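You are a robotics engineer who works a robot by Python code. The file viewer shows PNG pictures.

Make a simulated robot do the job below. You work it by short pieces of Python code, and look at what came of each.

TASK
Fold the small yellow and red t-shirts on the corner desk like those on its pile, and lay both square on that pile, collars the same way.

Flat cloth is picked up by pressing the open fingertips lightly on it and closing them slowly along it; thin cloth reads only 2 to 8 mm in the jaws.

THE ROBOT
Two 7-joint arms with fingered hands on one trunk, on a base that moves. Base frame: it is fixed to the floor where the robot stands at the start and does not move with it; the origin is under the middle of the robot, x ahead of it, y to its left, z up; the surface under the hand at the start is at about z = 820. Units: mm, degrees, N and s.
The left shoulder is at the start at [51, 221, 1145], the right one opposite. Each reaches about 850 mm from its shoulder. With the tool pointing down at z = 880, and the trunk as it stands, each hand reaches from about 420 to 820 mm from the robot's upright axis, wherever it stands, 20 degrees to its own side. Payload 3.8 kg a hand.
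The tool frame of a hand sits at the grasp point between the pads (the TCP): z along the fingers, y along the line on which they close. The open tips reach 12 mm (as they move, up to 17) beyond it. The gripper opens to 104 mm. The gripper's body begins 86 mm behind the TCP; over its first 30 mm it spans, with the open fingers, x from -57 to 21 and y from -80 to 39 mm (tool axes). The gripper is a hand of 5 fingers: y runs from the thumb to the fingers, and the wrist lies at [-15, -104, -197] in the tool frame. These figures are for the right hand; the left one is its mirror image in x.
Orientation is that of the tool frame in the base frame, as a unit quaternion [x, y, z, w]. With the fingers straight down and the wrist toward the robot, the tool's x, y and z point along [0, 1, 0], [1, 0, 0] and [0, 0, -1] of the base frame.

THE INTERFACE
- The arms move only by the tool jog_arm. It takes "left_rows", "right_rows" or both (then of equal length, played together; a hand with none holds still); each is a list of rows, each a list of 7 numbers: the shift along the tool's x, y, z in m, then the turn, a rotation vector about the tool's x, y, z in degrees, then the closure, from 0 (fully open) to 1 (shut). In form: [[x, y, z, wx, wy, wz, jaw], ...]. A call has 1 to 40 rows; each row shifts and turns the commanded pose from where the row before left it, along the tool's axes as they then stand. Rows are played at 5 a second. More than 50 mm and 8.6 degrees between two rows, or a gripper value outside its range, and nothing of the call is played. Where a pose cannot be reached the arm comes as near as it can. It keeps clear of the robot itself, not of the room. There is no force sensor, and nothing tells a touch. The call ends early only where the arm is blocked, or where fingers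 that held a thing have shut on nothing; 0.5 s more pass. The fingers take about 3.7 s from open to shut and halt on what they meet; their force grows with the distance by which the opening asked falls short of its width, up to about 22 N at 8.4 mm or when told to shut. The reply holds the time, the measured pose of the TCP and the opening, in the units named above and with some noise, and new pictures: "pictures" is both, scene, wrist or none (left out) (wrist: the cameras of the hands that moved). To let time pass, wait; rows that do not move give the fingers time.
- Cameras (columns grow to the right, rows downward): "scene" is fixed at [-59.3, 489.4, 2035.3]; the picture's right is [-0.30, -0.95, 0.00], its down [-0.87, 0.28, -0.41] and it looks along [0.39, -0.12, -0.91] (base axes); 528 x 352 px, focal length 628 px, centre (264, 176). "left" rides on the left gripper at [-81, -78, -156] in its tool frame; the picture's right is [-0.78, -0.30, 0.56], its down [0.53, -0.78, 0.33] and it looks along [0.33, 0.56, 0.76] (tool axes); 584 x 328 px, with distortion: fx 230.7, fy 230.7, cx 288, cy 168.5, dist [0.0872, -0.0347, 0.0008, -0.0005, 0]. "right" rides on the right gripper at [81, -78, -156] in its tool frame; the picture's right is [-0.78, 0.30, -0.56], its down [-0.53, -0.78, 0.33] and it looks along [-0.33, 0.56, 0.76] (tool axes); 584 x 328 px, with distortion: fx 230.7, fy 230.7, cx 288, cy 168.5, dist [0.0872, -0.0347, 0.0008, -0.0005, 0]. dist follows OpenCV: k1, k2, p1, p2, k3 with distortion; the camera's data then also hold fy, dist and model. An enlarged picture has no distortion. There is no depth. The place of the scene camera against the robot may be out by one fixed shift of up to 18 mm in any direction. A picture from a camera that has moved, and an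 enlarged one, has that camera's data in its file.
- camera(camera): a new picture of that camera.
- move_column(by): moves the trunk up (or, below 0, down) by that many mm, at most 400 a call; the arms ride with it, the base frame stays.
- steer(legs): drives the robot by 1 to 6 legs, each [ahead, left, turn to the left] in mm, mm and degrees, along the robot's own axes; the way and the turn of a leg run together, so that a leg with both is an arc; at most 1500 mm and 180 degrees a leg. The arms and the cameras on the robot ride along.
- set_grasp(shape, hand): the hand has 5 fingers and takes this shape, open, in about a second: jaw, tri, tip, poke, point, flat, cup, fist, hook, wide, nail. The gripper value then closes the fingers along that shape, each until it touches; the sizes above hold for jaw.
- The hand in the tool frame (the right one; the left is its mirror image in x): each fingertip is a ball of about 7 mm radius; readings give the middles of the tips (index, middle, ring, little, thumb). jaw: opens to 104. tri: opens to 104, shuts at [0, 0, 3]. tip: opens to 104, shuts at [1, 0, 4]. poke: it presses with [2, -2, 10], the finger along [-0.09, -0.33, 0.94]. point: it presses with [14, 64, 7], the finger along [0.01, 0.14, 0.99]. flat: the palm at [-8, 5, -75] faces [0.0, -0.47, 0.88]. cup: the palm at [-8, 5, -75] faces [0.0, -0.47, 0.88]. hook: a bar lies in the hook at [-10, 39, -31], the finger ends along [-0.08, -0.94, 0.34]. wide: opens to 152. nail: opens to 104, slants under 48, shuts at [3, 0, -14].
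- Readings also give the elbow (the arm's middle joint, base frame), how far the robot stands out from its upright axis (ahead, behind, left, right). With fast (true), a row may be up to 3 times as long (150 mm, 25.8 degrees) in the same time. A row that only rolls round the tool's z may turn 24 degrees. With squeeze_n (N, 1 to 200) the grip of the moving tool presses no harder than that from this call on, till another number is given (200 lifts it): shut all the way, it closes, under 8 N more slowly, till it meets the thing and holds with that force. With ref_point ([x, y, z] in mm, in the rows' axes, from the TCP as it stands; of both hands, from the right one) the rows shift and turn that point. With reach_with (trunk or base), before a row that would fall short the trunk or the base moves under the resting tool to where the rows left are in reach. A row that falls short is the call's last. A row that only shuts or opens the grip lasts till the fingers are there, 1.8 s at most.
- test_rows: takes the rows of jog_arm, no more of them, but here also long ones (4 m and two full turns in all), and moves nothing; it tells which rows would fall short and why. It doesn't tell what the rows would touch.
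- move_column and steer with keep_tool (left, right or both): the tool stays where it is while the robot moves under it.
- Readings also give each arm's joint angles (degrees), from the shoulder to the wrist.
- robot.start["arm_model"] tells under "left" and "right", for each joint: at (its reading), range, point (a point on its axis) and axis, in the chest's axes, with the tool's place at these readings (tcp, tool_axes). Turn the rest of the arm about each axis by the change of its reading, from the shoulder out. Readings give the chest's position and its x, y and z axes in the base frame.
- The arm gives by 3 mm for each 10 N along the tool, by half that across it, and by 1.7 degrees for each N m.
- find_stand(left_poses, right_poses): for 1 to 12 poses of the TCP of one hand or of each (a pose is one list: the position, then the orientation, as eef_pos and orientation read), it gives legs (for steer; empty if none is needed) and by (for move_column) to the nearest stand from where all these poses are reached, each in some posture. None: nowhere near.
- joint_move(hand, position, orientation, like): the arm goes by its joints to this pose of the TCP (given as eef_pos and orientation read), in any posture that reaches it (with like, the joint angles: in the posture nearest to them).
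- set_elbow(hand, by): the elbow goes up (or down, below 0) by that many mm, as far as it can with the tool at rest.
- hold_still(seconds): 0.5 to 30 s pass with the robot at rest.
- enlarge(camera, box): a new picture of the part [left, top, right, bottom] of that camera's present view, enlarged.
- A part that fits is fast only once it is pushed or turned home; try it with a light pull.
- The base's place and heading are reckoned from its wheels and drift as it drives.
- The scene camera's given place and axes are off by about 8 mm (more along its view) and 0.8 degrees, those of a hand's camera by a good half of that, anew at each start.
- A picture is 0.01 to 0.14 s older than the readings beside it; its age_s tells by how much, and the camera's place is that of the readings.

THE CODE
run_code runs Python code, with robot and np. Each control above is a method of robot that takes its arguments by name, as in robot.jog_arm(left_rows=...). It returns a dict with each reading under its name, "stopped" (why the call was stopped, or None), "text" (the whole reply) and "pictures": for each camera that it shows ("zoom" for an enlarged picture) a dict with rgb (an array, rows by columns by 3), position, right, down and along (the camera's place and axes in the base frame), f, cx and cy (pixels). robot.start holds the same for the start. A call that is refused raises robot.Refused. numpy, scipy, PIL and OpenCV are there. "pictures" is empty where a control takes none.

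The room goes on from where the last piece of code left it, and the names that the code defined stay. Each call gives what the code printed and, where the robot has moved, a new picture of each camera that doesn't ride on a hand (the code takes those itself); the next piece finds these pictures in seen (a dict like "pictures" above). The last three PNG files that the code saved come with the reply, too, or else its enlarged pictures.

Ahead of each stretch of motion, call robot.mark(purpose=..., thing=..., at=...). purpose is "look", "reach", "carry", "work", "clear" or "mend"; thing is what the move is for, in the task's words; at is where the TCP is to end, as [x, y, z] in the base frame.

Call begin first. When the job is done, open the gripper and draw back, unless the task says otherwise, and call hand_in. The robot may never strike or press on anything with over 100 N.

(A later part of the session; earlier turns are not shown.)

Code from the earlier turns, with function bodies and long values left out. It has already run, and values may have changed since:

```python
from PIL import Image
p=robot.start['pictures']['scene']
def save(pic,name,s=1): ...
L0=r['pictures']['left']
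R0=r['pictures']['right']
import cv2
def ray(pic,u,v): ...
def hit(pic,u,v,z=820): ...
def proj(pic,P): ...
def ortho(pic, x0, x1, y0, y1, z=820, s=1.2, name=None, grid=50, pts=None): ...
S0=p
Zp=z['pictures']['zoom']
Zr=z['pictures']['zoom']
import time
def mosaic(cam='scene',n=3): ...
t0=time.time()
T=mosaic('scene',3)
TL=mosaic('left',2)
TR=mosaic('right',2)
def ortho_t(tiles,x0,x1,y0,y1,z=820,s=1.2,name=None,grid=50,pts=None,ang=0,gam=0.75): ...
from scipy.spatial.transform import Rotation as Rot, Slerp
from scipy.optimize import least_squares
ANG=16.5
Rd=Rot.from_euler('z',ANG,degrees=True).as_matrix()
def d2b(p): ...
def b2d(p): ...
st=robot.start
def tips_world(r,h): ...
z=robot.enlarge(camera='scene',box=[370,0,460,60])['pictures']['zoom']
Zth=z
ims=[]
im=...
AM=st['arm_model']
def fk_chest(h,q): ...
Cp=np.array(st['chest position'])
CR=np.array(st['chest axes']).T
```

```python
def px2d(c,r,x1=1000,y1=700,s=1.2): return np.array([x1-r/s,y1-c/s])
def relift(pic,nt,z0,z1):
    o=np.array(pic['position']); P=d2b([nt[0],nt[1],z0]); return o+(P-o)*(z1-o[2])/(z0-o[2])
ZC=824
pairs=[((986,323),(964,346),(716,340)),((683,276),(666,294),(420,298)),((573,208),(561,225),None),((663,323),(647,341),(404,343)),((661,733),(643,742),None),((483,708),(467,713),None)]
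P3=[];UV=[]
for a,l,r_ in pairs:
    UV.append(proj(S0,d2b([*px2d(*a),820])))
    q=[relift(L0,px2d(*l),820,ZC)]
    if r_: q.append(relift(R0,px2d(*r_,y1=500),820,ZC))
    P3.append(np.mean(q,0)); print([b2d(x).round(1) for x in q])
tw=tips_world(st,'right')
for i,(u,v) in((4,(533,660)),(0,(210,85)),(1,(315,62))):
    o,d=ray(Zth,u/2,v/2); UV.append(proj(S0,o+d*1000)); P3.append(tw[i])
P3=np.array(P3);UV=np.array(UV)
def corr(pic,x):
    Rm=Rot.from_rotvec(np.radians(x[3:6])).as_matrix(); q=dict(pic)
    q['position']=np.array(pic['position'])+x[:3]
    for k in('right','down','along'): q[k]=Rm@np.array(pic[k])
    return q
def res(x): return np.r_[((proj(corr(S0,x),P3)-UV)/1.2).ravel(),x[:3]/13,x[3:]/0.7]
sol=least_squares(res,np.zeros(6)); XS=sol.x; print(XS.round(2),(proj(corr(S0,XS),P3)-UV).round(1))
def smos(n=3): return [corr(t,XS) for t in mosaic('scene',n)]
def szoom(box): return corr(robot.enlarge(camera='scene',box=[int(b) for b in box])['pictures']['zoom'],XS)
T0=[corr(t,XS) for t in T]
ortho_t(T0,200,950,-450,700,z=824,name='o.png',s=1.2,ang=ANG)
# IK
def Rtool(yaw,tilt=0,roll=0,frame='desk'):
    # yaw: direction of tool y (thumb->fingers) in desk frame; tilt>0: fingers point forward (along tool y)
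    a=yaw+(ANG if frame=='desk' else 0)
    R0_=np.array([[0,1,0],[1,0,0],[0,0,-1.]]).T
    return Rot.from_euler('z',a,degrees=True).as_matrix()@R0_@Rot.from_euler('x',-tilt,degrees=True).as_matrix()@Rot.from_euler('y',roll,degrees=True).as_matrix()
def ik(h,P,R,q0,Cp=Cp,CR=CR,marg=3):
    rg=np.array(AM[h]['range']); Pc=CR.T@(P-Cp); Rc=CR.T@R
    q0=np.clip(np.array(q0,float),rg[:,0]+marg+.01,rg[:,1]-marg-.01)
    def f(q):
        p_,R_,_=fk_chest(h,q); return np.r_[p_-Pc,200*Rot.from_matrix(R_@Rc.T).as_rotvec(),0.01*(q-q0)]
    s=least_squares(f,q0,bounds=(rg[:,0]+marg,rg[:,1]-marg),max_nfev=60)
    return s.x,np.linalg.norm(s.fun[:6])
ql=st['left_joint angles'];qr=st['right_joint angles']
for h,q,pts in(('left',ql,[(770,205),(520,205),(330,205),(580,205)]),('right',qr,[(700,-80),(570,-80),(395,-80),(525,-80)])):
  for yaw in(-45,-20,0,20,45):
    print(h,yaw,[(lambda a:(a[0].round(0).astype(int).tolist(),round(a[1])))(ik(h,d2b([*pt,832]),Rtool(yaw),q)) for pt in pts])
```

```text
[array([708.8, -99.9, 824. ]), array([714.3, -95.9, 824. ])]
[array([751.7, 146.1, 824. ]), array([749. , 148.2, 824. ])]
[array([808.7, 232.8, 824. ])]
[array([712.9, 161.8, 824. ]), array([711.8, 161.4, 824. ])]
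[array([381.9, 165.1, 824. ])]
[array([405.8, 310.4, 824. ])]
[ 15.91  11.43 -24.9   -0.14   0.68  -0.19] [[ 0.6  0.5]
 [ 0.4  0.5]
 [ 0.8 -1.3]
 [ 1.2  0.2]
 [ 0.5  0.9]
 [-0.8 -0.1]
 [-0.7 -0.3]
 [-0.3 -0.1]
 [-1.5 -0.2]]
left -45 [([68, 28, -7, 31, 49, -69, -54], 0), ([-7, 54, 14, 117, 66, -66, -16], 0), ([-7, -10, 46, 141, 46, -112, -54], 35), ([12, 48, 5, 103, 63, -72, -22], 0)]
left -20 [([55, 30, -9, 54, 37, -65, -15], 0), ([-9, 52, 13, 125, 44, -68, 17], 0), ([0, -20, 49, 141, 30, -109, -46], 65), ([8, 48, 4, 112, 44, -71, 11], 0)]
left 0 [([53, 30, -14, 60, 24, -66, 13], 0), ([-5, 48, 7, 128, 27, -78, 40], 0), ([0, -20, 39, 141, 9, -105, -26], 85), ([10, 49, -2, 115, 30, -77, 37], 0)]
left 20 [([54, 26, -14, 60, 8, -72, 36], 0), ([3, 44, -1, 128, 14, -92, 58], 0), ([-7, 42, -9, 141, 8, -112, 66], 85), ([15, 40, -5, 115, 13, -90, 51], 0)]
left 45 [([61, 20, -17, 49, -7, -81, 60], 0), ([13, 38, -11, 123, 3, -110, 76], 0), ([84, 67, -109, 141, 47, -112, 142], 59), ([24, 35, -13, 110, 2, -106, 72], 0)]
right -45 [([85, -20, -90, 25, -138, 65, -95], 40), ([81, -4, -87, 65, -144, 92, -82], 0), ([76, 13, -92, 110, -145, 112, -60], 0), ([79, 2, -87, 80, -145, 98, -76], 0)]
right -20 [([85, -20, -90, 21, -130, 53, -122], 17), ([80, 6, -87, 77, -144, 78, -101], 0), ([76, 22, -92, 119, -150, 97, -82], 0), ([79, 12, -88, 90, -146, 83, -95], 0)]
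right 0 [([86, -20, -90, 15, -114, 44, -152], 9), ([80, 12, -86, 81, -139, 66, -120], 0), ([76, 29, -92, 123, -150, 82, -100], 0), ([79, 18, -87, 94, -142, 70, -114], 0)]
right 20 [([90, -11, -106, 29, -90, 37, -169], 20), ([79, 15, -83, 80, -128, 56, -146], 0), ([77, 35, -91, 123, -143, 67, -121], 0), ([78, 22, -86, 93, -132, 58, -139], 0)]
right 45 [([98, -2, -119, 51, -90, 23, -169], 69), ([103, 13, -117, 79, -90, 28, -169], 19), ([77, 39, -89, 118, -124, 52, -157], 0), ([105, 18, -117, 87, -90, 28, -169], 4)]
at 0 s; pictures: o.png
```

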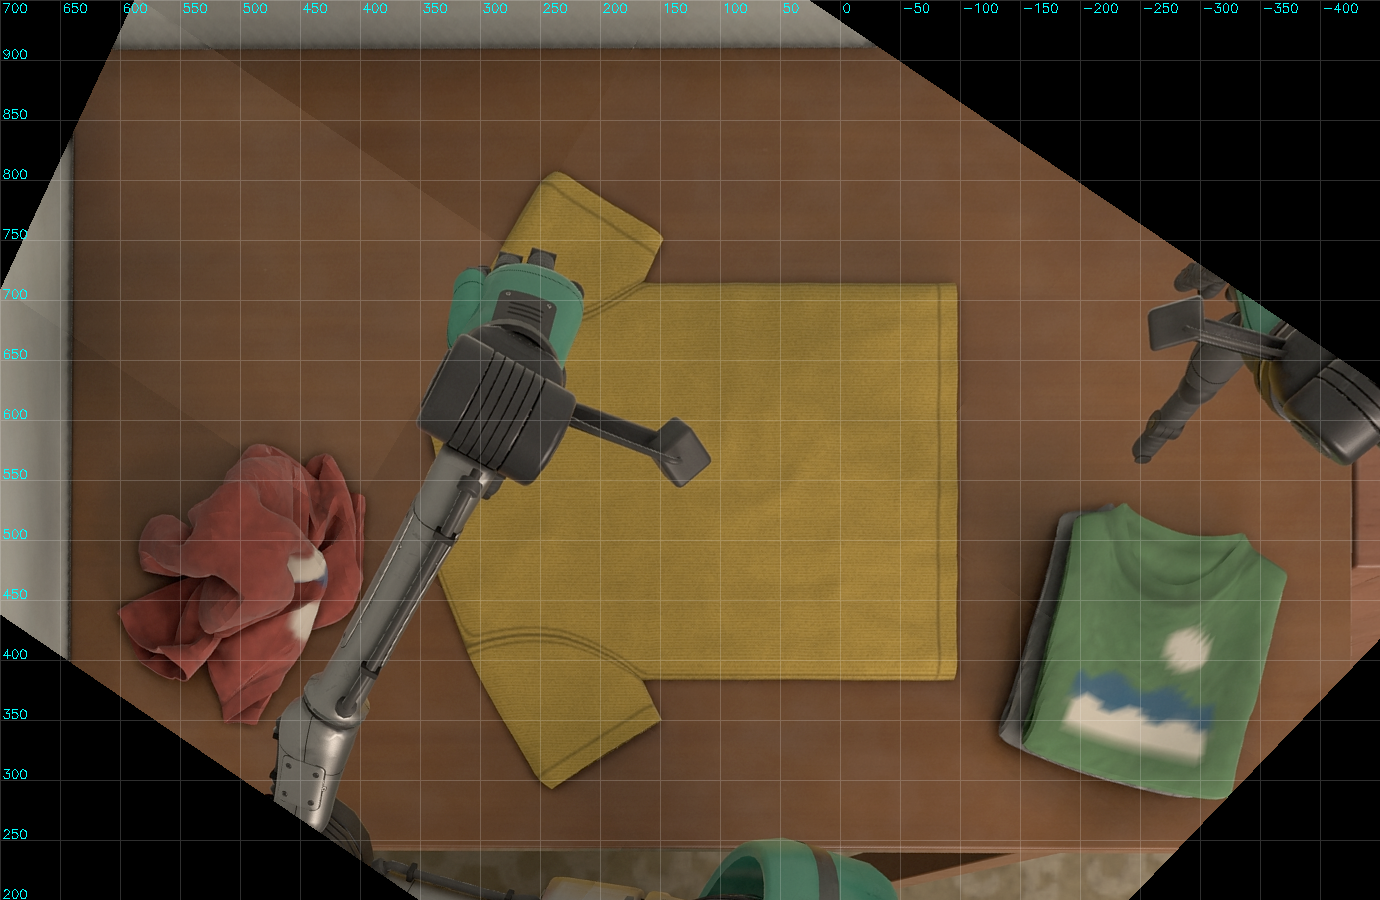

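```python
S0c=corr(S0,XS)
z=szoom([260,175,528,352]); im=np.clip(255*(np.array(z['rgb'])/255.)**0.6,0,255); save(im,'a.png',2.4)
for uv in[(500,232),(520,226),(480,244),(455,229),(478,202)]: print(uv,b2d(hit(S0c,*uv,z=0)).round(0),b2d(hit(S0c,*uv,z=250)).round(0),hit(S0c,*uv,z=250).round(0))
def stand(nb,tb,hd,dz=0):
    Rb=Rot.from_euler('z',hd+ANG,degrees=True).as_matrix()
    return d2b([nb,tb,0])+Rb@(np.array(st['chest position'])-[2.6,-.5,0]+[0,0,dz]), Rb@np.array(st['chest axes']).T
def best_ik(h,P,R,C,seeds):
    out=[]
    for s_ in seeds:
        q,e=ik(h,P,R,s_,*C); out.append((round(e,1),q.round(0).astype(int).tolist()))
    return out
sl=[20,45,5,100,40,-70,10]; sr=[20,45,-5,100,-40,-70,-10]
print('mirror check',best_ik('right',d2b([550,-200,832]),Rtool(0),stand(0,0,0),[sr,[20,45,5,100,40,-70,10],qr,[20,-10,5,100,40,70,10]]), best_ik('left',d2b([550,200,832]),Rtool(0),stand(0,0,0),[sl]))
```

```text
(500, 232) [ 197. -551.   -0.] [ 185. -421.  250.] [ 297. -351.  250.]
(520, 226) [ 175. -622.    0.] [ 166. -483.  250.] [ 296. -416.  250.]
(480, 244) [ 204. -467.    0.] [ 191. -347.  250.] [ 282. -279.  250.]
(455, 229) [ 291. -432.    0.] [ 267. -317.  250.] [ 346. -228.  250.]
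(478, 202) [ 320. -563.    0.] [ 293. -431.  250.] [ 403. -330.  250.]
mirror check [(np.float64(0.0), [25, 13, -9, 108, 9, -86, 12]), (np.float64(0.0), [29, 27, -19, 108, 18, -83, 25]), (np.float64(0.0), [76, 57, -82, 108, -137, 62, -119]), (np.float64(0.0), [24, 7, -5, 108, 5, -86, 7])] [(np.float64(0.0), [29, 26, -19, 108, 18, -83, 25])]
at 0 s; pictures: a.png
```

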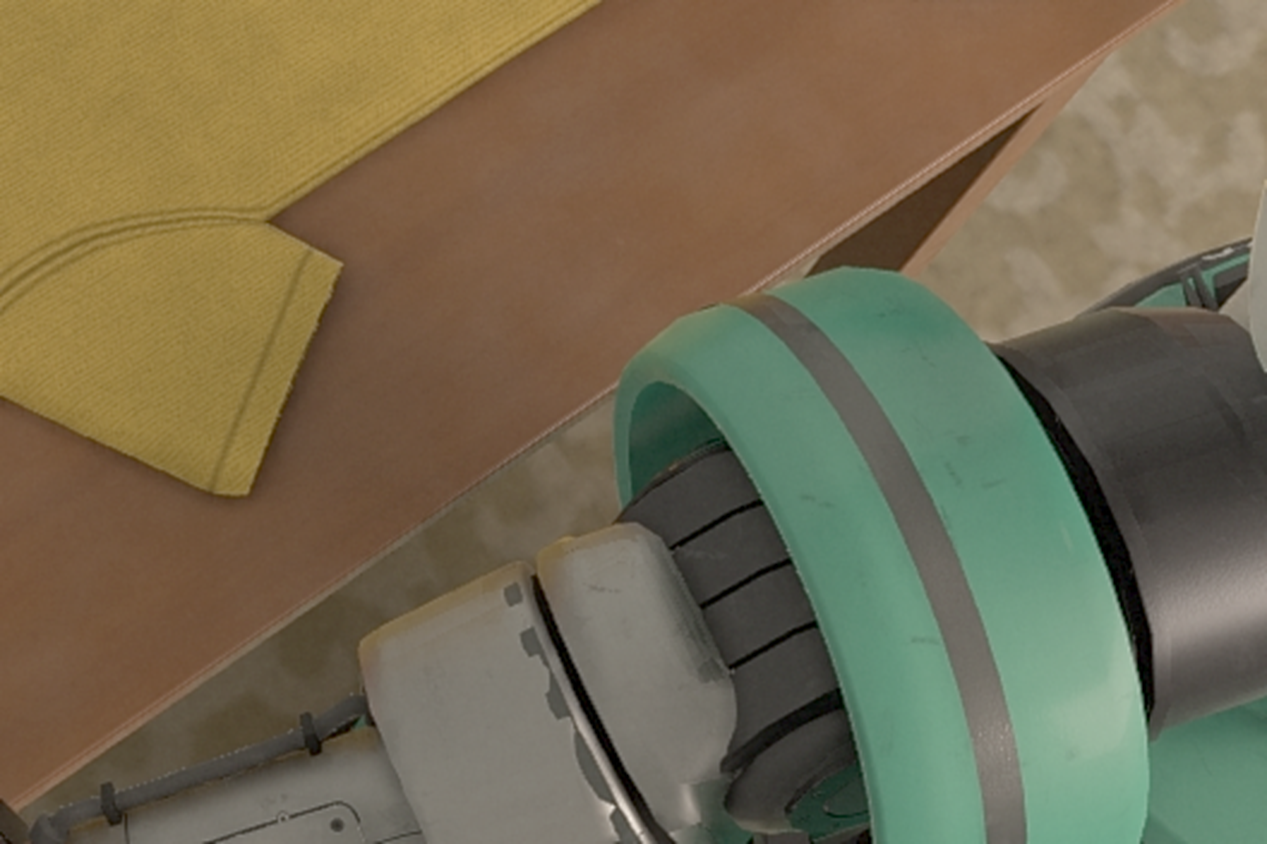

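```python
nat=[25,25,-15,108,15,-84,20]
for nb in(0,-40,-80):
  for dz in(-60,0,80,150):
    C=stand(nb,60,0,dz); o=[]
    for h,pt,yaw in(('left',(775,215),0),('left',(345,215),0),('left',(345,215),-25),('right',(700,-75),0),('right',(400,-75),0)):
        q,e=ik(h,d2b([*pt,832]),Rtool(yaw),nat,*C); o.append((round(e),int(q[3]),int(q[5])))
    print(nb,dz,o)
def quat(R): return Rot.from_matrix(R).as_quat().tolist()
def pose(pt,yaw=0,tilt=0,roll=0): return [*d2b(pt).tolist(),*quat(Rtool(yaw,tilt,roll))]
r=robot.find_stand(left_poses=[pose((775,215,832)),pose((345,215,832))],right_poses=[pose((700,-75,832)),pose((400,-75,832))]); print(r['text'])
```

```text
0 -60 [(3, 11, -52), (43, 140, -111), (36, 140, -111), (0, 65, -77), (1, 140, -105)]
0 0 [(9, 10, -45), (29, 140, -95), (21, 140, -97), (0, 61, -69), (0, 137, -92)]
0 80 [(25, 10, -34), (0, 137, -74), (0, 136, -63), (0, 50, -56), (0, 128, -77)]
0 150 [(47, 10, -25), (0, 126, -63), (0, 125, -51), (0, 31, -42), (0, 118, -65)]
-40 -60 [(33, 10, -46), (15, 140, -108), (7, 140, -102), (0, 45, -68), (0, 133, -103)]
-40 0 [(40, 10, -39), (0, 140, -91), (0, 139, -81), (0, 40, -60), (0, 129, -91)]
-40 80 [(57, 10, -29), (0, 131, -75), (0, 130, -65), (0, 12, -40), (0, 121, -77)]
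-40 150 [(79, 10, -22), (0, 121, -64), (0, 119, -53), (22, 10, -28), (0, 111, -65)]
-80 -60 [(63, 10, -40), (0, 137, -102), (0, 134, -93), (8, 10, -51), (0, 125, -100)]
-80 0 [(71, 10, -34), (0, 133, -91), (0, 131, -81), (14, 10, -44), (0, 121, -90)]
-80 80 [(89, 10, -26), (0, 125, -76), (0, 123, -67), (31, 10, -33), (0, 114, -76)]
-80 150 [(112, 10, -20), (0, 114, -64), (0, 112, -55), (53, 10, -25), (0, 104, -65)]
legs: None
by: None
at 0 s; pictures: scene
```

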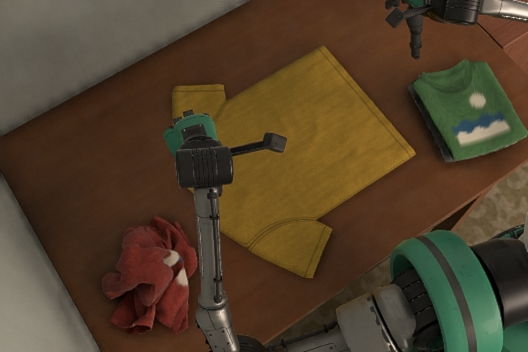

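```python
for nb,tb,hd in((2,0,-16.5),(10,20,-8),(15,50,-5),(20,60,0)):
  for dz in(0,100):
    C=stand(nb,tb,hd,dz); o=[]
    for h,pt,yaw in(('left',(775,215),0),('left',(345,215),0),('left',(345,215),-25),('right',(700,-75),0),('right',(400,-75),0)):
        q,e=ik(h,d2b([*pt,832]),Rtool(yaw),nat,*C); o.append((round(e),int(q[1]),int(q[3]),int(q[5])))
    print(nb,tb,hd,dz,o)
print(robot.find_stand(left_poses=[pose((775,215,832)),pose((510,215,832))],right_poses=[pose((700,-75,832)),pose((580,-75,832))])['text'])
print(robot.find_stand(left_poses=[pose((330,215,832)),pose((580,215,832))],right_poses=[pose((390,-75,832)),pose((520,-75,832))])['text'])
```

```text
2 0 -16.5 0 [(0, 27, 57, -66), (73, -13, 140, -102), (48, -19, 140, -111), (10, -19, 15, -44), (0, 6, 121, -93)]
2 0 -16.5 100 [(0, 24, 41, -49), (11, 17, 140, -54), (0, 29, 139, -45), (31, -19, 13, -32), (0, 8, 110, -76)]
10 20 -8 0 [(0, 15, 46, -62), (62, 85, 140, -66), (44, 14, 140, -90), (0, -8, 47, -64), (0, 15, 130, -95)]
10 20 -8 100 [(0, 10, 20, -41), (1, 46, 140, -62), (0, 29, 138, -54), (0, -12, 23, -44), (0, 16, 119, -76)]
15 50 -5 0 [(0, 8, 41, -60), (55, 9, 140, -100), (44, -16, 140, -102), (0, 0, 58, -68), (0, 21, 135, -93)]
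15 50 -5 100 [(4, 2, 11, -37), (0, 37, 139, -67), (0, 35, 138, -56), (0, 0, 43, -51), (0, 22, 124, -74)]
20 60 0 0 [(0, 0, 28, -55), (42, 40, 140, -97), (35, -19, 140, -100), (0, 7, 69, -72), (0, 25, 140, -92)]
20 60 0 100 [(16, 0, 10, -34), (0, 30, 137, -69), (0, 39, 136, -58), (0, 8, 56, -57), (0, 25, 129, -73)]
legs: [[0.0, 0.0, 15.0]]
by: -200.0
legs: [[0.0, 0.0, 15.0]]
by: 100.0
at 0 s; pictures: scene
```

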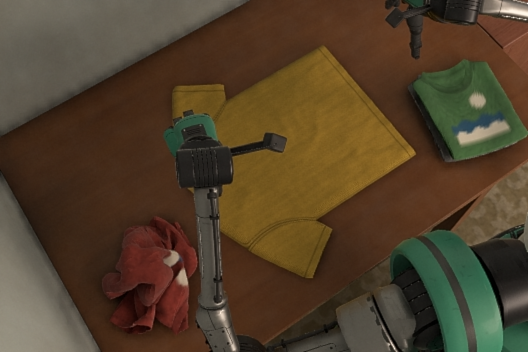

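```python
LAST={'r':st}; CMD={}; JAW={'left':0.,'right':0.}
def sync(r,hands=('left','right')):
    for h in hands: CMD[h]=(np.array(r[h+'_eef_pos'],float),Rot.from_quat(r[h+'_orientation']).as_matrix())
def ypr(R):
    M=Rtool(0).T@R
    y=Rd.T@R[:,1]; x=Rd.T@R[:,0]
    # R=Rz(yaw)R0 Rx(-tilt)Ry(roll)
    e=Rot.from_matrix(M).as_euler('ZXY',degrees=True); return np.array([-e[0],-e[1],e[2]])
def show(r=None,tips=False):
    r=r or LAST['r']; LAST['r']=r
    print('t',r['time'],'stopped:',r['stopped'])
    for h in('left','right'):
        R=Rot.from_quat(r[h+'_orientation']).as_matrix()
        print(h,b2d(r[h+'_eef_pos']).round(1),'ypr',ypr(R).round(1),'w',r[h+'_width'],'cmd-meas',b2d(CMD[h][0]-r[h+'_eef_pos']).round(1),'q',np.round(r[h+'_joint angles']).astype(int).tolist(),'elb',b2d(r[h+'_elbow']).round(0))
        if tips: print('   tips',r[h+'_fingertips'],'zw',tips_world(r,h)[:,2].round(1))
def chest(r=None):
    r=r or LAST['r']; return np.array(r['chest position']),np.array(r['chest axes']).T
def cur(h): return np.r_[b2d(CMD[h][0]),ypr(CMD[h][1]),JAW[h]]
def mkrows(h,W):
    # W: list of [n,t,z,yaw,tilt,roll,jaw] (desk frame)
    p,R=CMD[h]; rows=[]
    for w in W:
        p2=d2b(w[:3]); R2=Rtool(*w[3:6])
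        rows.append([*(R.T@(p2-p)/1000),*np.degrees(Rot.from_matrix(R.T@R2).as_rotvec()),float(np.clip(w[6],0,1))]); p,R=p2,R2
    return [[float(x) for x in r] for r in rows],(p,R)
from scipy.interpolate import PchipInterpolator
def spline(keys,ns,start=None,ease=True):
    # keys: waypoints after start; ns: rows for each leg
    K=np.array([start]+list(keys),float); tt=np.r_[0,np.cumsum(ns)]
    f=PchipInterpolator(tt,K,axis=0); u=np.arange(1,tt[-1]+1)
    return f(u)
def sp(h,keys,ns): return spline(keys,ns,start=cur(h))
def pad(W,n): W=list(W); return np.array(W+[W[-1]]*(n-len(W)))
def test(L=None,R=None):
    kw={}
    n=max(len(x) for x in(L,R) if x is not None)
    for h,W in(('left',L),('right',R)):
        if W is not None:
            rows=np.array(mkrows(h,pad(W,n))[0]); kw[h+'_rows']=rows.tolist()[:40]
            print(h,len(rows),'max step',(np.linalg.norm(rows[:,:3],axis=1).max()*1000).round(1),np.linalg.norm(rows[:,3:6],axis=1).max().round(1))
    print(robot.test_rows(**kw)['text'])
def play(L=None,R=None,quiet=False,**opt):
    n=max(len(x) for x in(L,R) if x is not None)
    Ws={h:pad(W,n) for h,W in(('left',L),('right',R)) if W is not None}
    for i in range(0,n,40):
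        kw={};end={}
        for h,W in Ws.items(): kw[h+'_rows'],end[h]=mkrows(h,W[i:i+40])
        r=robot.jog_arm(**kw,**opt); LAST['r']=r
        for h,W in Ws.items(): CMD[h]=end[h]; JAW[h]=float(np.clip(W[i:i+40][-1][6],0,1))
        if r['stopped']:
            print('STOPPED',r['text']); sync(r,Ws.keys()); break
    if not quiet: show(r)
    return r
def mark(purpose,thing,at): robot.mark(purpose=purpose,thing=thing,at=[float(x) for x in d2b(at[:3])])
sync(st); show(st)
print(ypr(Rtool(30,20,10)))
C=stand(10,20,-8,0)
qg,e=ik('right',d2b([690,-75,930]),Rtool(0),nat,*C); print(qg.round(0),e)
for a in np.linspace(0,1,9):
    q=np.array(qr)*(1-a)+qg*a; p_,R_,pts=fk_chest('right',q); print(b2d(C[0]+C[1]@p_).round(0),b2d(C[1]@R_[:,2]).round(2),b2d(C[0]+C[1]@pts[3]).round(0))
```

```text
t 0.0 stopped: None
left [ 499.7  321.9 1093. ] ypr [-16.8  -0.2  -0.4] w 103.6 cmd-meas [0. 0. 0.] q [-6, 70, 55, 119, 80, -98, 11] elb [ 188.  469. 1064.]
right [ 539.7 -125.9 1052.5] ypr [-16.7   0.   -0.3] w 103.6 cmd-meas [0. 0. 0.] q [97, 16, -72, 91, -126, 96, -113] elb [ 247. -360. 1150.]
[30. 20. 10.]
[ 67.  -7. -27.  58.   8. -79.  20.] 0.005134838578735796
[ 559.  -24. 1054.] [-0.   -0.01 -1.  ] [ 305. -299. 1151.]
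[ 545.  101. 1087.] [-0.14  0.61 -0.78] [ 309. -286. 1134.]
[ 538.  176. 1186.] [-0.23  0.96 -0.15] [ 311. -272. 1117.]
[ 568.  170. 1302.] [-0.06  0.83  0.55] [ 312. -259. 1101.]
[ 642.   92. 1368.] [0.34 0.31 0.89] [ 311. -246. 1084.]
[ 728.  -14. 1338.] [ 0.73 -0.26  0.63] [ 309. -233. 1067.]
[ 781.  -92. 1217.] [ 0.84 -0.53 -0.06] [ 304. -219. 1051.]
[ 768. -111. 1059.] [ 0.55 -0.39 -0.74] [ 299. -206. 1035.]
[690. -75. 930.] [-0. -0. -1.] [ 292. -193. 1019.]
at 0 s; pictures: none, as the robot has not moved
```

```python
mark('reach','yellow t-shirt',(690,-75,930))
r=robot.steer(legs=[[0,22,8.5]]); sync(r); show(r); print(r['robot x, y, heading'],r['chest position'],r['stands out'])
qg,e=ik('right',d2b([690,-75,930]),Rtool(0),nat,*chest())
try:
    r=robot.joint_move(hand='right',position=d2b([690,-75,930]).tolist(),orientation=quat(Rtool(0)),like=qg.tolist()); sync(r); show(r); print(r['text'])
except robot.Refused as ex: print('refused',ex)
```

```text
t 1.5 stopped: None
left [ 451.7  415.7 1092.3] ypr [-8.3 -0.2 -0.5] w 103.6 cmd-meas [0. 0. 0.] q [-6, 70, 55, 118, 80, -98, 11] elb [ 122.  514. 1064.]
right [ 556.9  -21.3 1052.3] ypr [-8.2 -0.  -0.5] w 103.6 cmd-meas [0. 0. 0.] q [97, 16, -72, 91, -126, 96, -113] elb [ 302. -297. 1150.]
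[-4.3, 26.6, 8.3] [9.3, 25.6, 1150.9] [630.0, 340.0, 570.0, 340.0]
t 5.7 stopped: None
left [ 451.7  414.5 1092.7] ypr [-8.4 -0.3 -0.4] w 103.6 cmd-meas [0. 0. 0.] q [-6, 70, 55, 118, 80, -98, 11] elb [ 122.  514. 1064.]
right [690.1 -75.1 929.3] ypr [ 0.  -0.1  0.2] w 103.9 cmd-meas [0. 0. 0.] q [74, 1, -44, 57, 25, -76, 28] elb [ 298. -227. 1043.]
time: 5.7
left_eef_pos: [315.4, 525.7, 1092.7]
left_orientation: [0.655, 0.755, -0.004, 0.001]
left_width: 103.6
left_shape: jaw
left_fingertips: [[-5.0, 58.1, 3.3], [10.2, 58.7, 4.0], [27.7, 59.6, 0.4], [42.9, 57.3, -18.4], [0.1, -58.7, 1.3]]
left_joint angles: [-6.4, 69.5, 55.3, 118.5, 80.4, -97.7, 11.4]
left_elbow: [-28.9, 527.0, 1064.0]
right_eef_pos: [683.0, 124.0, 929.3]
right_orientation: [0.598, 0.801, 0.0, -0.002]
right_width: 103.9
right_shape: jaw
right_fingertips: [[6.1, 58.4, 2.6], [-10.7, 59.5, 4.5], [-27.6, 59.7, -0.9], [-43.5, 57.3, -18.6], [0.9, -59.0, 1.7]]
right_joint angles: [73.5, 0.9, -43.5, 56.9, 24.6, -76.0, 28.1]
right_elbow: [349.9, -133.2, 1043.0]
trunk travel left (down, up): [-224.0, 233.0]
robot x, y, heading: [-4.3, 26.5, 8.2]
stands out: [770.0, 340.0, 570.0, 330.0]
chest position: [9.4, 24.4, 1151.1]
chest axes: [[0.979, 0.1453, -0.1426], [-0.1469, 0.9892, -0.0001], [0.141, 0.0211, 0.9898]]
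at 6 s; pictures: scene
```

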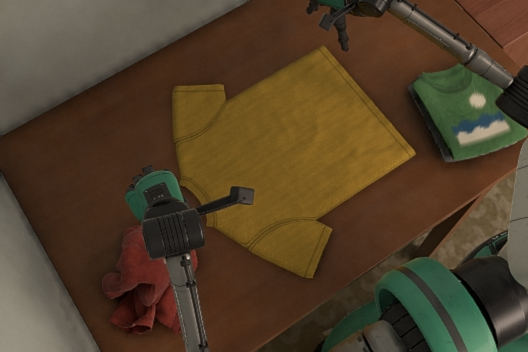

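```python
L=sp('left',[[640,300,1000,-4,0,0,.3],[768,218,875,0,0,0,.58]],[7,7])
R=sp('right',[[692,-72,875,0,0,0,.58]],[14])
test(L,R)
mark('reach','yellow t-shirt far sleeve and hem corner',(768,218,875))
r=play(L,R); show(r,True)
def wrist(h): return robot.camera(camera=h)['pictures'][h]
def overlay(pic,pts,s=2,col=(255,0,0),gam=0.8):
    im=cv2.resize(np.clip(255*(np.array(pic['rgb'])/255.)**gam,0,255).astype(np.uint8),None,fx=s,fy=s,interpolation=cv2.INTER_CUBIC)
    if pts is not None:
        for q in proj(pic,np.array(pts)): 
            if abs(q[0])<5000 and abs(q[1])<5000: cv2.circle(im,(int(q[0]*s),int(q[1]*s)),3,col,-1)
    return im
def wrists(name='w.png',hands=('left','right'),dots=False):
    out={};ims=[]
    for h in hands:
        out[h]=wrist(h); ims.append(overlay(out[h],tips_world(LAST['r'],h) if dots else None))
    Image.fromarray(np.vstack(ims)).save(name); return out
W1=wrists(dots=True)
a=ortho_t(W1['left'],620,860,60,340,z=824,s=2.2,ang=ANG,grid=20); b=ortho_t(W1['right'],620,860,-160,120,z=824,s=2.2,ang=ANG,grid=20)
Image.fromarray(np.hstack([a,b])).save('o.png')
```

```text
left 14 max step 37.5 0.7
right 14 max step 3.9 0.0
left hand would fall short: row 14 (row 14: joint 1, 2 at its end (1 is at the shoulder); short by 20.0 mm and 0.0 degrees; another posture of the arm reaches the last pose; with reach_with the robot looks for a place from which the rows are in reach)
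left fingertips at the last pose, as now bent (base frame): [[732.0, 438.0, 873.0], [728.0, 454.0, 872.0], [724.0, 471.0, 876.0], [717.0, 485.0, 895.0], [618.0, 410.0, 874.0]]
right fingertips at the last pose, as now bent (base frame): [[737.0, 149.0, 873.0], [743.0, 133.0, 872.0], [748.0, 117.0, 876.0], [750.0, 102.0, 895.0], [627.0, 110.0, 873.0]]
t 8.9 stopped: None
left [756.4 224.9 889.9] ypr [-0.2  0.2 -0.1] w 42.6 cmd-meas [ 11.6  -6.9 -14.9] q [-67, 147, 47, 59, 97, -36, 38] elb [ 356.  339. 1193.]
right [691.  -72.  875.6] ypr [0.1 0.  0.2] w 42.3 cmd-meas [ 1.   0.  -0.6] q [69, 0, -45, 54, 22, -70, 29] elb [ 290. -222. 1024.]
t 8.9 stopped: None
left [756.4 224.9 889.9] ypr [-0.2  0.2 -0.1] w 42.6 cmd-meas [ 11.6  -6.9 -14.9] q [-67, 147, 47, 59, 97, -36, 38] elb [ 356.  339. 1193.]
   tips [[-6.0, 28.1, 3.9], [10.7, 28.9, 2.8], [27.3, 28.7, 0.2], [41.8, 32.7, -11.8], [0.0, -28.3, 2.5]] zw [886.1 887.2 889.8 901.7 887.3]
right [691.  -72.  875.6] ypr [0.1 0.  0.2] w 42.3 cmd-meas [ 1.   0.  -0.6] q [69, 0, -45, 54, 22, -70, 29] elb [ 290. -222. 1024.]
   tips [[6.2, 27.0, 3.9], [-11.5, 29.1, 4.1], [-26.8, 30.1, 0.1], [-42.6, 32.8, -12.1], [-0.1, -27.1, 3.0]] zw [871.7 871.5 875.4 887.6 872.6]
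at 9 s; pictures: scene, w.png, o.png
```

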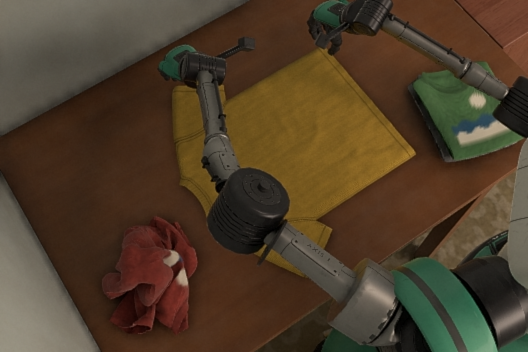

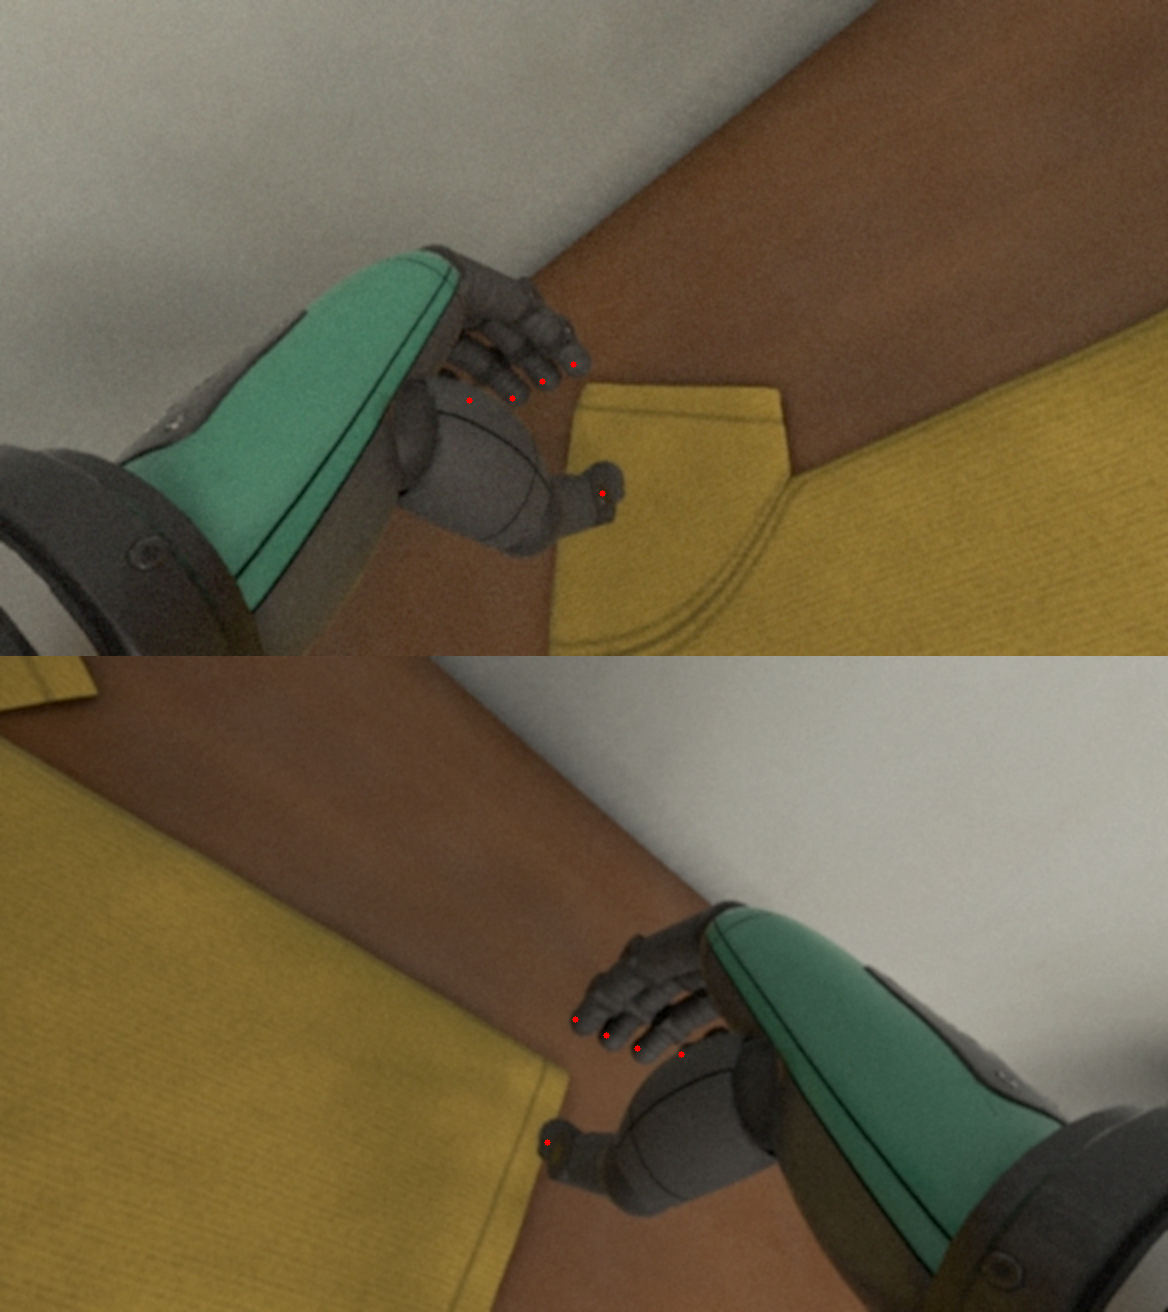

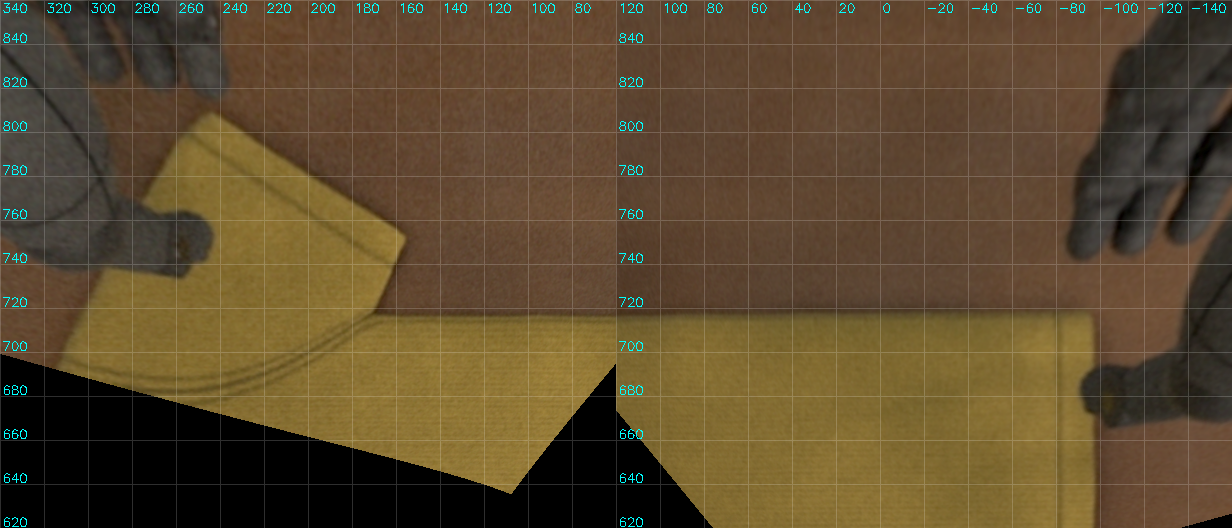

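```python
sync(LAST['r'],['left'])
C=chest(); qn=np.array(LAST['r']['left_joint angles'])
def segdist(P,a,b):
    d=b-a; u=np.clip((P-a)@d/max(d@d,1e-6),0,1); return np.linalg.norm(P-a-u*d)
for A in([756,225,890],[620,280,980],[540,330,1000],[480,360,1020]):
    q=qn.copy()
    for a in np.linspace(0,1,6)[1:]:
        q,e=ik('left',d2b(np.array([756,225,890])*(1-a)+a*np.array(A)),Rtool(0),q,*C,marg=0.5)
    for B in([740,225,920],[620,260,950],[520,300,980]):
        qb,e2=ik('left',d2b(B),Rtool(0),[30,40,-20,90,30,-75,25],*C)
        Ps=[b2d(C[0]+C[1]@fk_chest('left',q*(1-a)+qb*a)[0]) for a in np.linspace(0,1,15)]
        print(A,q.round(0),B,qb.round(0),'dev',round(max(segdist(P,np.array(A,float),np.array(B,float)) for P in Ps)),np.max(Ps,0).round(0),np.min(Ps,0).round(0))
```

```text
[756, 225, 890] [-65. 146.  45.  61.  97. -35.  40.] [740, 225, 920] [ 63.  27. -25.  66.  27. -77.  17.] dev 553 [ 763.  737. 1048.] [529. 225. 793.]
[756, 225, 890] [-65. 146.  45.  61.  97. -35.  40.] [620, 260, 950] [ 43.  43. -15. 103.  36. -90.  26.] dev 352 [ 754.  607. 1000.] [547. 226. 876.]
[756, 225, 890] [-65. 146.  45.  61.  97. -35.  40.] [520, 300, 980] [ 23.  49.   8. 125.  44. -99.  27.] dev 217 [754. 508. 980.] [520. 226. 891.]
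[620, 280, 980] [-34. 118.  36. 102.  80. -49.  50.] [740, 225, 920] [ 63.  27. -25.  66.  27. -77.  17.] dev 284 [ 740.  561. 1016.] [601. 225. 856.]
[620, 280, 980] [-34. 118.  36. 102.  80. -49.  50.] [620, 260, 950] [ 43.  43. -15. 103.  36. -90.  26.] dev 190 [620. 463. 996.] [573. 260. 919.]
[620, 280, 980] [-34. 118.  36. 102.  80. -49.  50.] [520, 300, 980] [ 23.  49.   8. 125.  44. -99.  27.] dev 105 [620. 402. 991.] [520. 280. 964.]
[540, 330, 1000] [-26.  91.  42. 118.  72. -68.  40.] [740, 225, 920] [ 63.  27. -25.  66.  27. -77.  17.] dev 175 [ 740.  475. 1002.] [540. 225. 872.]
[540, 330, 1000] [-26.  91.  42. 118.  72. -68.  40.] [620, 260, 950] [ 43.  43. -15. 103.  36. -90.  26.] dev 91 [ 620.  409. 1000.] [540. 260. 931.]
[540, 330, 1000] [-26.  91.  42. 118.  72. -68.  40.] [520, 300, 980] [ 23.  49.   8. 125.  44. -99.  27.] dev 55 [ 540.  376. 1000.] [513. 300. 971.]
[480, 360, 1020] [-27.  75.  55. 127.  71. -81.  32.] [740, 225, 920] [ 63.  27. -25.  66.  27. -77.  17.] dev 140 [ 740.  446. 1020.] [480. 225. 878.]
[480, 360, 1020] [-27.  75.  55. 127.  71. -81.  32.] [620, 260, 950] [ 43.  43. -15. 103.  36. -90.  26.] dev 70 [ 620.  395. 1020.] [480. 260. 937.]
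[480, 360, 1020] [-27.  75.  55. 127.  71. -81.  32.] [520, 300, 980] [ 23.  49.   8. 125.  44. -99.  27.] dev 35 [ 520.  376. 1020.] [480. 300. 975.]
at 9 s; pictures: none, as the robot has not moved
```

```python
def ok(L=None,R=None):
    kw={}; n=max(len(x) for x in(L,R) if x is not None)
    for h,W in(('left',L),('right',R)):
        if W is not None:
            rows=np.array(mkrows(h,pad(W,n))[0]); 
            ms,ma=np.linalg.norm(rows[:,:3],axis=1).max()*1000,np.linalg.norm(rows[:,3:6],axis=1).max()
            if ms>50 or ma>8.6: print(h,'step too large',ms,ma); return False
            if len(rows)>40:
                W2=pad(W,n); idx=np.unique(np.linspace(0,n-1,40).round().astype(int)); rows=np.array(mkrows(h,W2[idx])[0])
            kw[h+'_rows']=rows.tolist()
    t=robot.test_rows(**kw)['text']
    bad='short' in t
    if bad: print('\n'.join(l for l in t.split('\n') if 'fingertips at' not in l))
    return not bad
def go(L=None,R=None,**o):
    if not ok(L,R): raise RuntimeError('not played')
    return play(L,R,**o)
mark('mend','yellow t-shirt far sleeve',(620,255,950))
r=go(sp('left',[[600,290,985,0,0,0,.58]],[6])); sync(r,['left'])
qb,e=ik('left',d2b([620,255,950]),Rtool(0),[40,25,-12,100,15,-85,15],*chest()); print(qb)
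r=robot.joint_move(hand='left',position=d2b([620,255,950]).tolist(),orientation=quat(Rtool(0)),like=qb.tolist()); sync(r,['left']); show(r)
L=sp('left',[[768,222,875,0,0,0,.58],[768,222,830,0,0,0,.58]],[7,3])
print(ok(L))
```

```text
t 10.7 stopped: None
left [600.  290.2 985. ] ypr [-0.2  0.2 -0.1] w 43.1 cmd-meas [-0.  -0.2  0. ] q [-28, 114, 32, 107, 79, -51, 49] elb [ 220.  478. 1239.]
right [691.4 -72.2 874.9] ypr [ 0.1  0.3 -0. ] w 44.2 cmd-meas [0.6 0.2 0.1] q [69, 0, -45, 54, 22, -70, 29] elb [ 290. -222. 1023.]
[ 40.84631924  27.9466413   -3.44207208 103.36432152  22.90114371
 -96.95344148  15.15846959]
t 13.6 stopped: None
left [620.5 255.  949.8] ypr [ 0.  -0.1  0.3] w 43.1 cmd-meas [0. 0. 0.] q [43, 40, -13, 103, 34, -92, 25] elb [265. 394. 976.]
right [691.6 -72.2 874.7] ypr [ 0.1  0.3 -0.2] w 44.2 cmd-meas [0.4 0.2 0.3] q [69, 0, -46, 54, 22, -70, 29] elb [ 290. -222. 1023.]
True
at 14 s; pictures: scene
```

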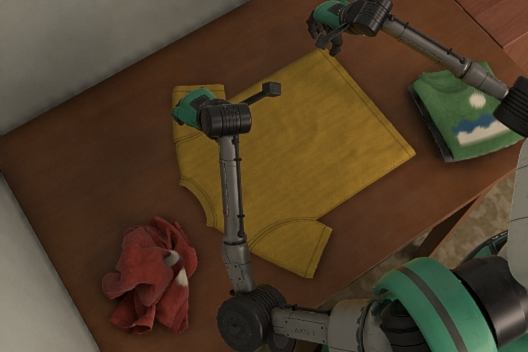

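```python
mark('reach','yellow t-shirt far sleeve and hem corner',(763,222,845))
L=sp('left',[[745,226,885,0,0,0,.58],[763,222,845,0,0,0,.58]],[5,3])
R=sp('right',[[684,-70,845,0,0,0,.58]],[8])
r=go(L,R); 
W2=wrists(dots=True)
a=ortho_t(W2['left'],660,840,120,300,z=824,s=3.4,ang=ANG,grid=20); b=ortho_t(W2['right'],620,800,-130,50,z=824,s=3.4,ang=ANG,grid=20)
Image.fromarray(np.hstack([a,b])).save('o.png')
```

```text
t 15.6 stopped: None
left [763.4 221.  845.5] ypr [ 0.1 -0.  -0.3] w 43.1 cmd-meas [-0.4  1.  -0.5] q [62, 22, -25, 53, 25, -65, 15] elb [ 337.  297. 1006.]
right [684.1 -70.5 844.6] ypr [ 0.2  0.2 -0.1] w 44.2 cmd-meas [-0.1  0.5  0.4] q [66, 1, -46, 56, 21, -67, 30] elb [ 282. -224. 1007.]
at 16 s; pictures: scene, w.png, o.png
```

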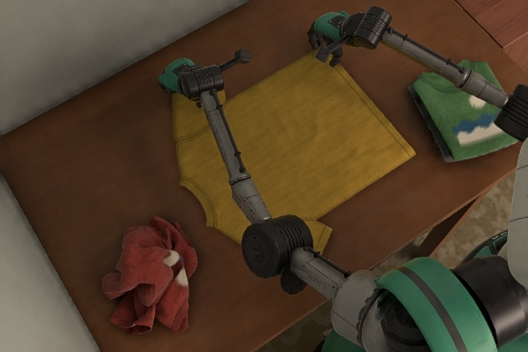

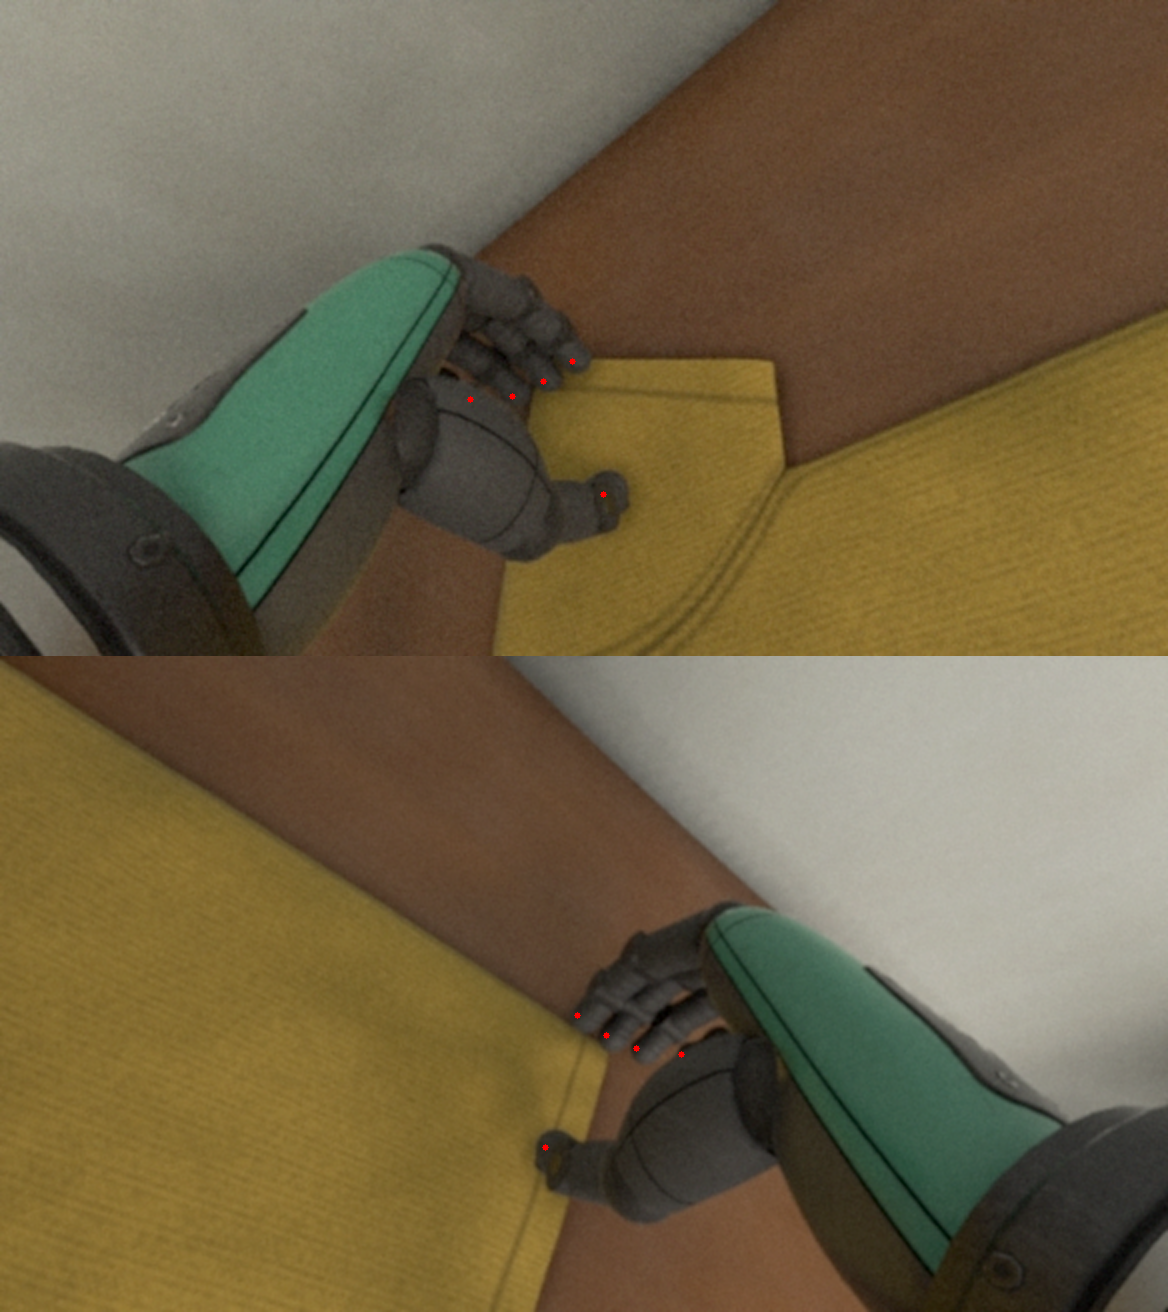

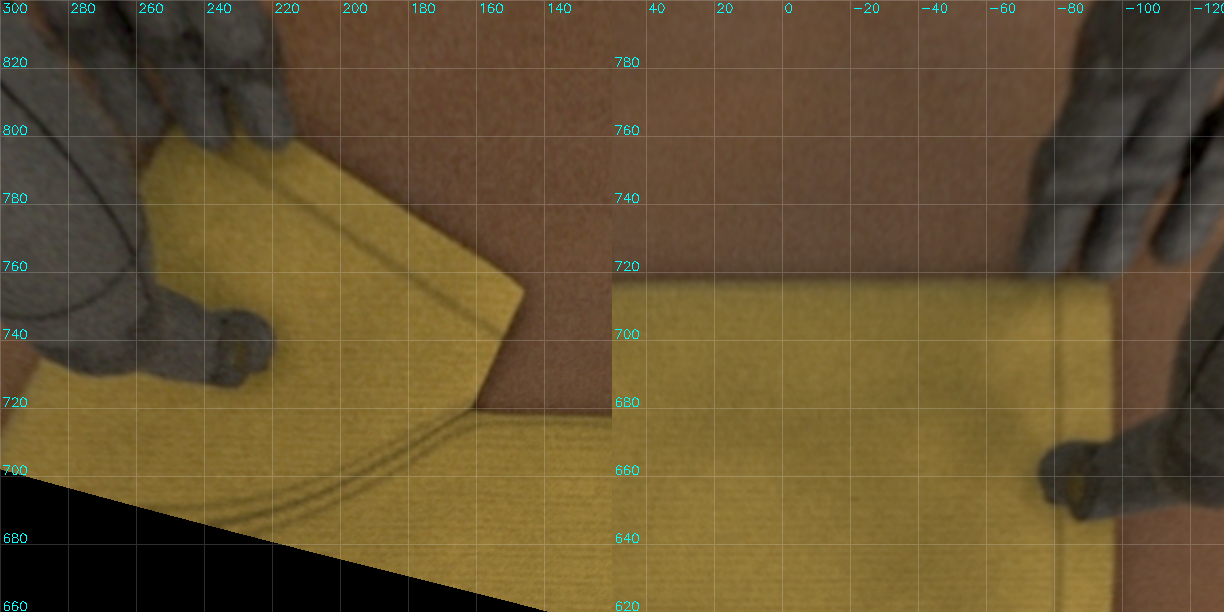

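```python
def brief(r):
    for h in('left','right'):
        tw=tips_world(r,h); print('  ',h,'cmd z',CMD[h][0][2].round(1),'meas',b2d(r[h+'_eef_pos']).round(1),'w',r[h+'_width'],'tip z',tw[[0,1,2,4],2].round(1),'local',np.array(r[h+'_fingertips'])[[0,1,4]][:,1:].ravel(),ypr(Rot.from_quat(r[h+'_orientation']).as_matrix()).round(1))
for z_ in(835,832,829.5):
    r=play([[765,216,z_,0,0,0,.58]],[[685,-70,z_,0,0,0,.58]],quiet=True); print(r['time']); brief(r)
```

```text
16.4
   left cmd z 835.0 meas [765.  214.4 835.3] w 43.1 tip z [831.7 831.1 835.  833.1] local [ 28.9   3.7  28.9   4.2 -29.5   2.1] [ 0.1  0.1 -0.3]
   right cmd z 835.0 meas [684.5 -70.5 834.9] w 44.2 tip z [831.5 831.  835.  832.3] local [ 29.2   3.6  29.1   4.1 -29.2   2.4] [ 0.2  0.3 -0. ]
16.9
   left cmd z 832.0 meas [764.9 214.6 834.5] w 43.1 tip z [831.  830.4 834.3 832.2] local [ 28.9   3.7  28.9   4.2 -29.5   2.1] [ 0.1  0.4 -0.3]
   right cmd z 832.0 meas [684.2 -70.3 832.6] w 44.2 tip z [829.2 828.7 832.7 830. ] local [ 29.2   3.6  29.1   4.1 -29.2   2.4] [ 0.2  0.3 -0. ]
17.5
   left cmd z 829.5 meas [765.1 214.4 833.6] w 44.2 tip z [830.2 831.2 833.5 831.2] local [ 28.9   3.7  30.3   2.6 -29.5   2.1] [ 0.1  0.5 -0.3]
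   right cmd z 829.5 meas [684.4 -70.4 832.2] w 44.5 tip z [828.8 828.7 832.3 829.6] local [ 29.2   3.6  27.3   3.7 -29.2   2.4] [ 0.2  0.3 -0. ]
at 18 s; pictures: scene
```

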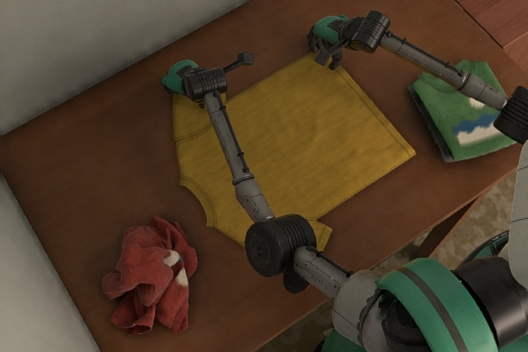

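```python
mark('work','yellow t-shirt far side',(745,216,850))
L=[[765-20*a,216,831.3,0,0,0,.58+.42*a] for a in np.linspace(0,1,11)[1:]]
R=[[685-20*a,-70,829.6,0,0,0,.58+.42*a] for a in np.linspace(0,1,11)[1:]]
r=play(pad(L,12),pad(R,12),quiet=True); brief(r)
W3=wrists('w1.png')
r=play(sp('left',[[741,216,855,0,0,0,1]],[3]),sp('right',[[661,-70,850,0,0,0,1]],[3]),quiet=True); brief(r)
def wzoom(name='z.png',hands=('left','right'),big=False):
    ims=[];out={}
    for h in hands:
        box=[212,140,412,280] if h=='left' else [172,140,372,280]
        if big: box=[170,110,520,328] if h=='left' else [64,110,414,328]
        z=robot.enlarge(camera=h,box=box)['pictures']['zoom']; out[h]=z; ims.append(overlay(z,None,s=1.5 if len(hands)>1 else 2))
    Image.fromarray(np.vstack(ims)).save(name); return out
wzoom();
```

```text
left cmd z 831.3 meas [745.  214.8 833.3] w 4.8 tip z [829.2 829.7 832.5 833.7] local [11.1  4.2  7.9  3.5  0.  -0.4] [ 0.1  0.2 -0.4]
   right cmd z 829.6 meas [664.8 -70.8 831.8] w 7.0 tip z [828.2 828.8 831.9 832.2] local [12.6  3.7  8.7  3.1 -2.6 -0.4] [ 0.2  0.5 -0.2]
   left cmd z 855.0 meas [741.  215.2 855.1] w 1.1 tip z [850.3 853.3 855.1 855.5] local [11.8  4.8  4.9  1.7  1.4 -0.4] [ 0.1 -0.  -0.3]
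   right cmd z 850.0 meas [661.  -71.1 849.7] w 6.7 tip z [846.  846.7 849.4 850.1] local [12.6  3.7  8.7  3.1 -2.6 -0.4] [ 0.2  0.2 -0.1]
at 22 s; pictures: scene, w1.png, z.png
```

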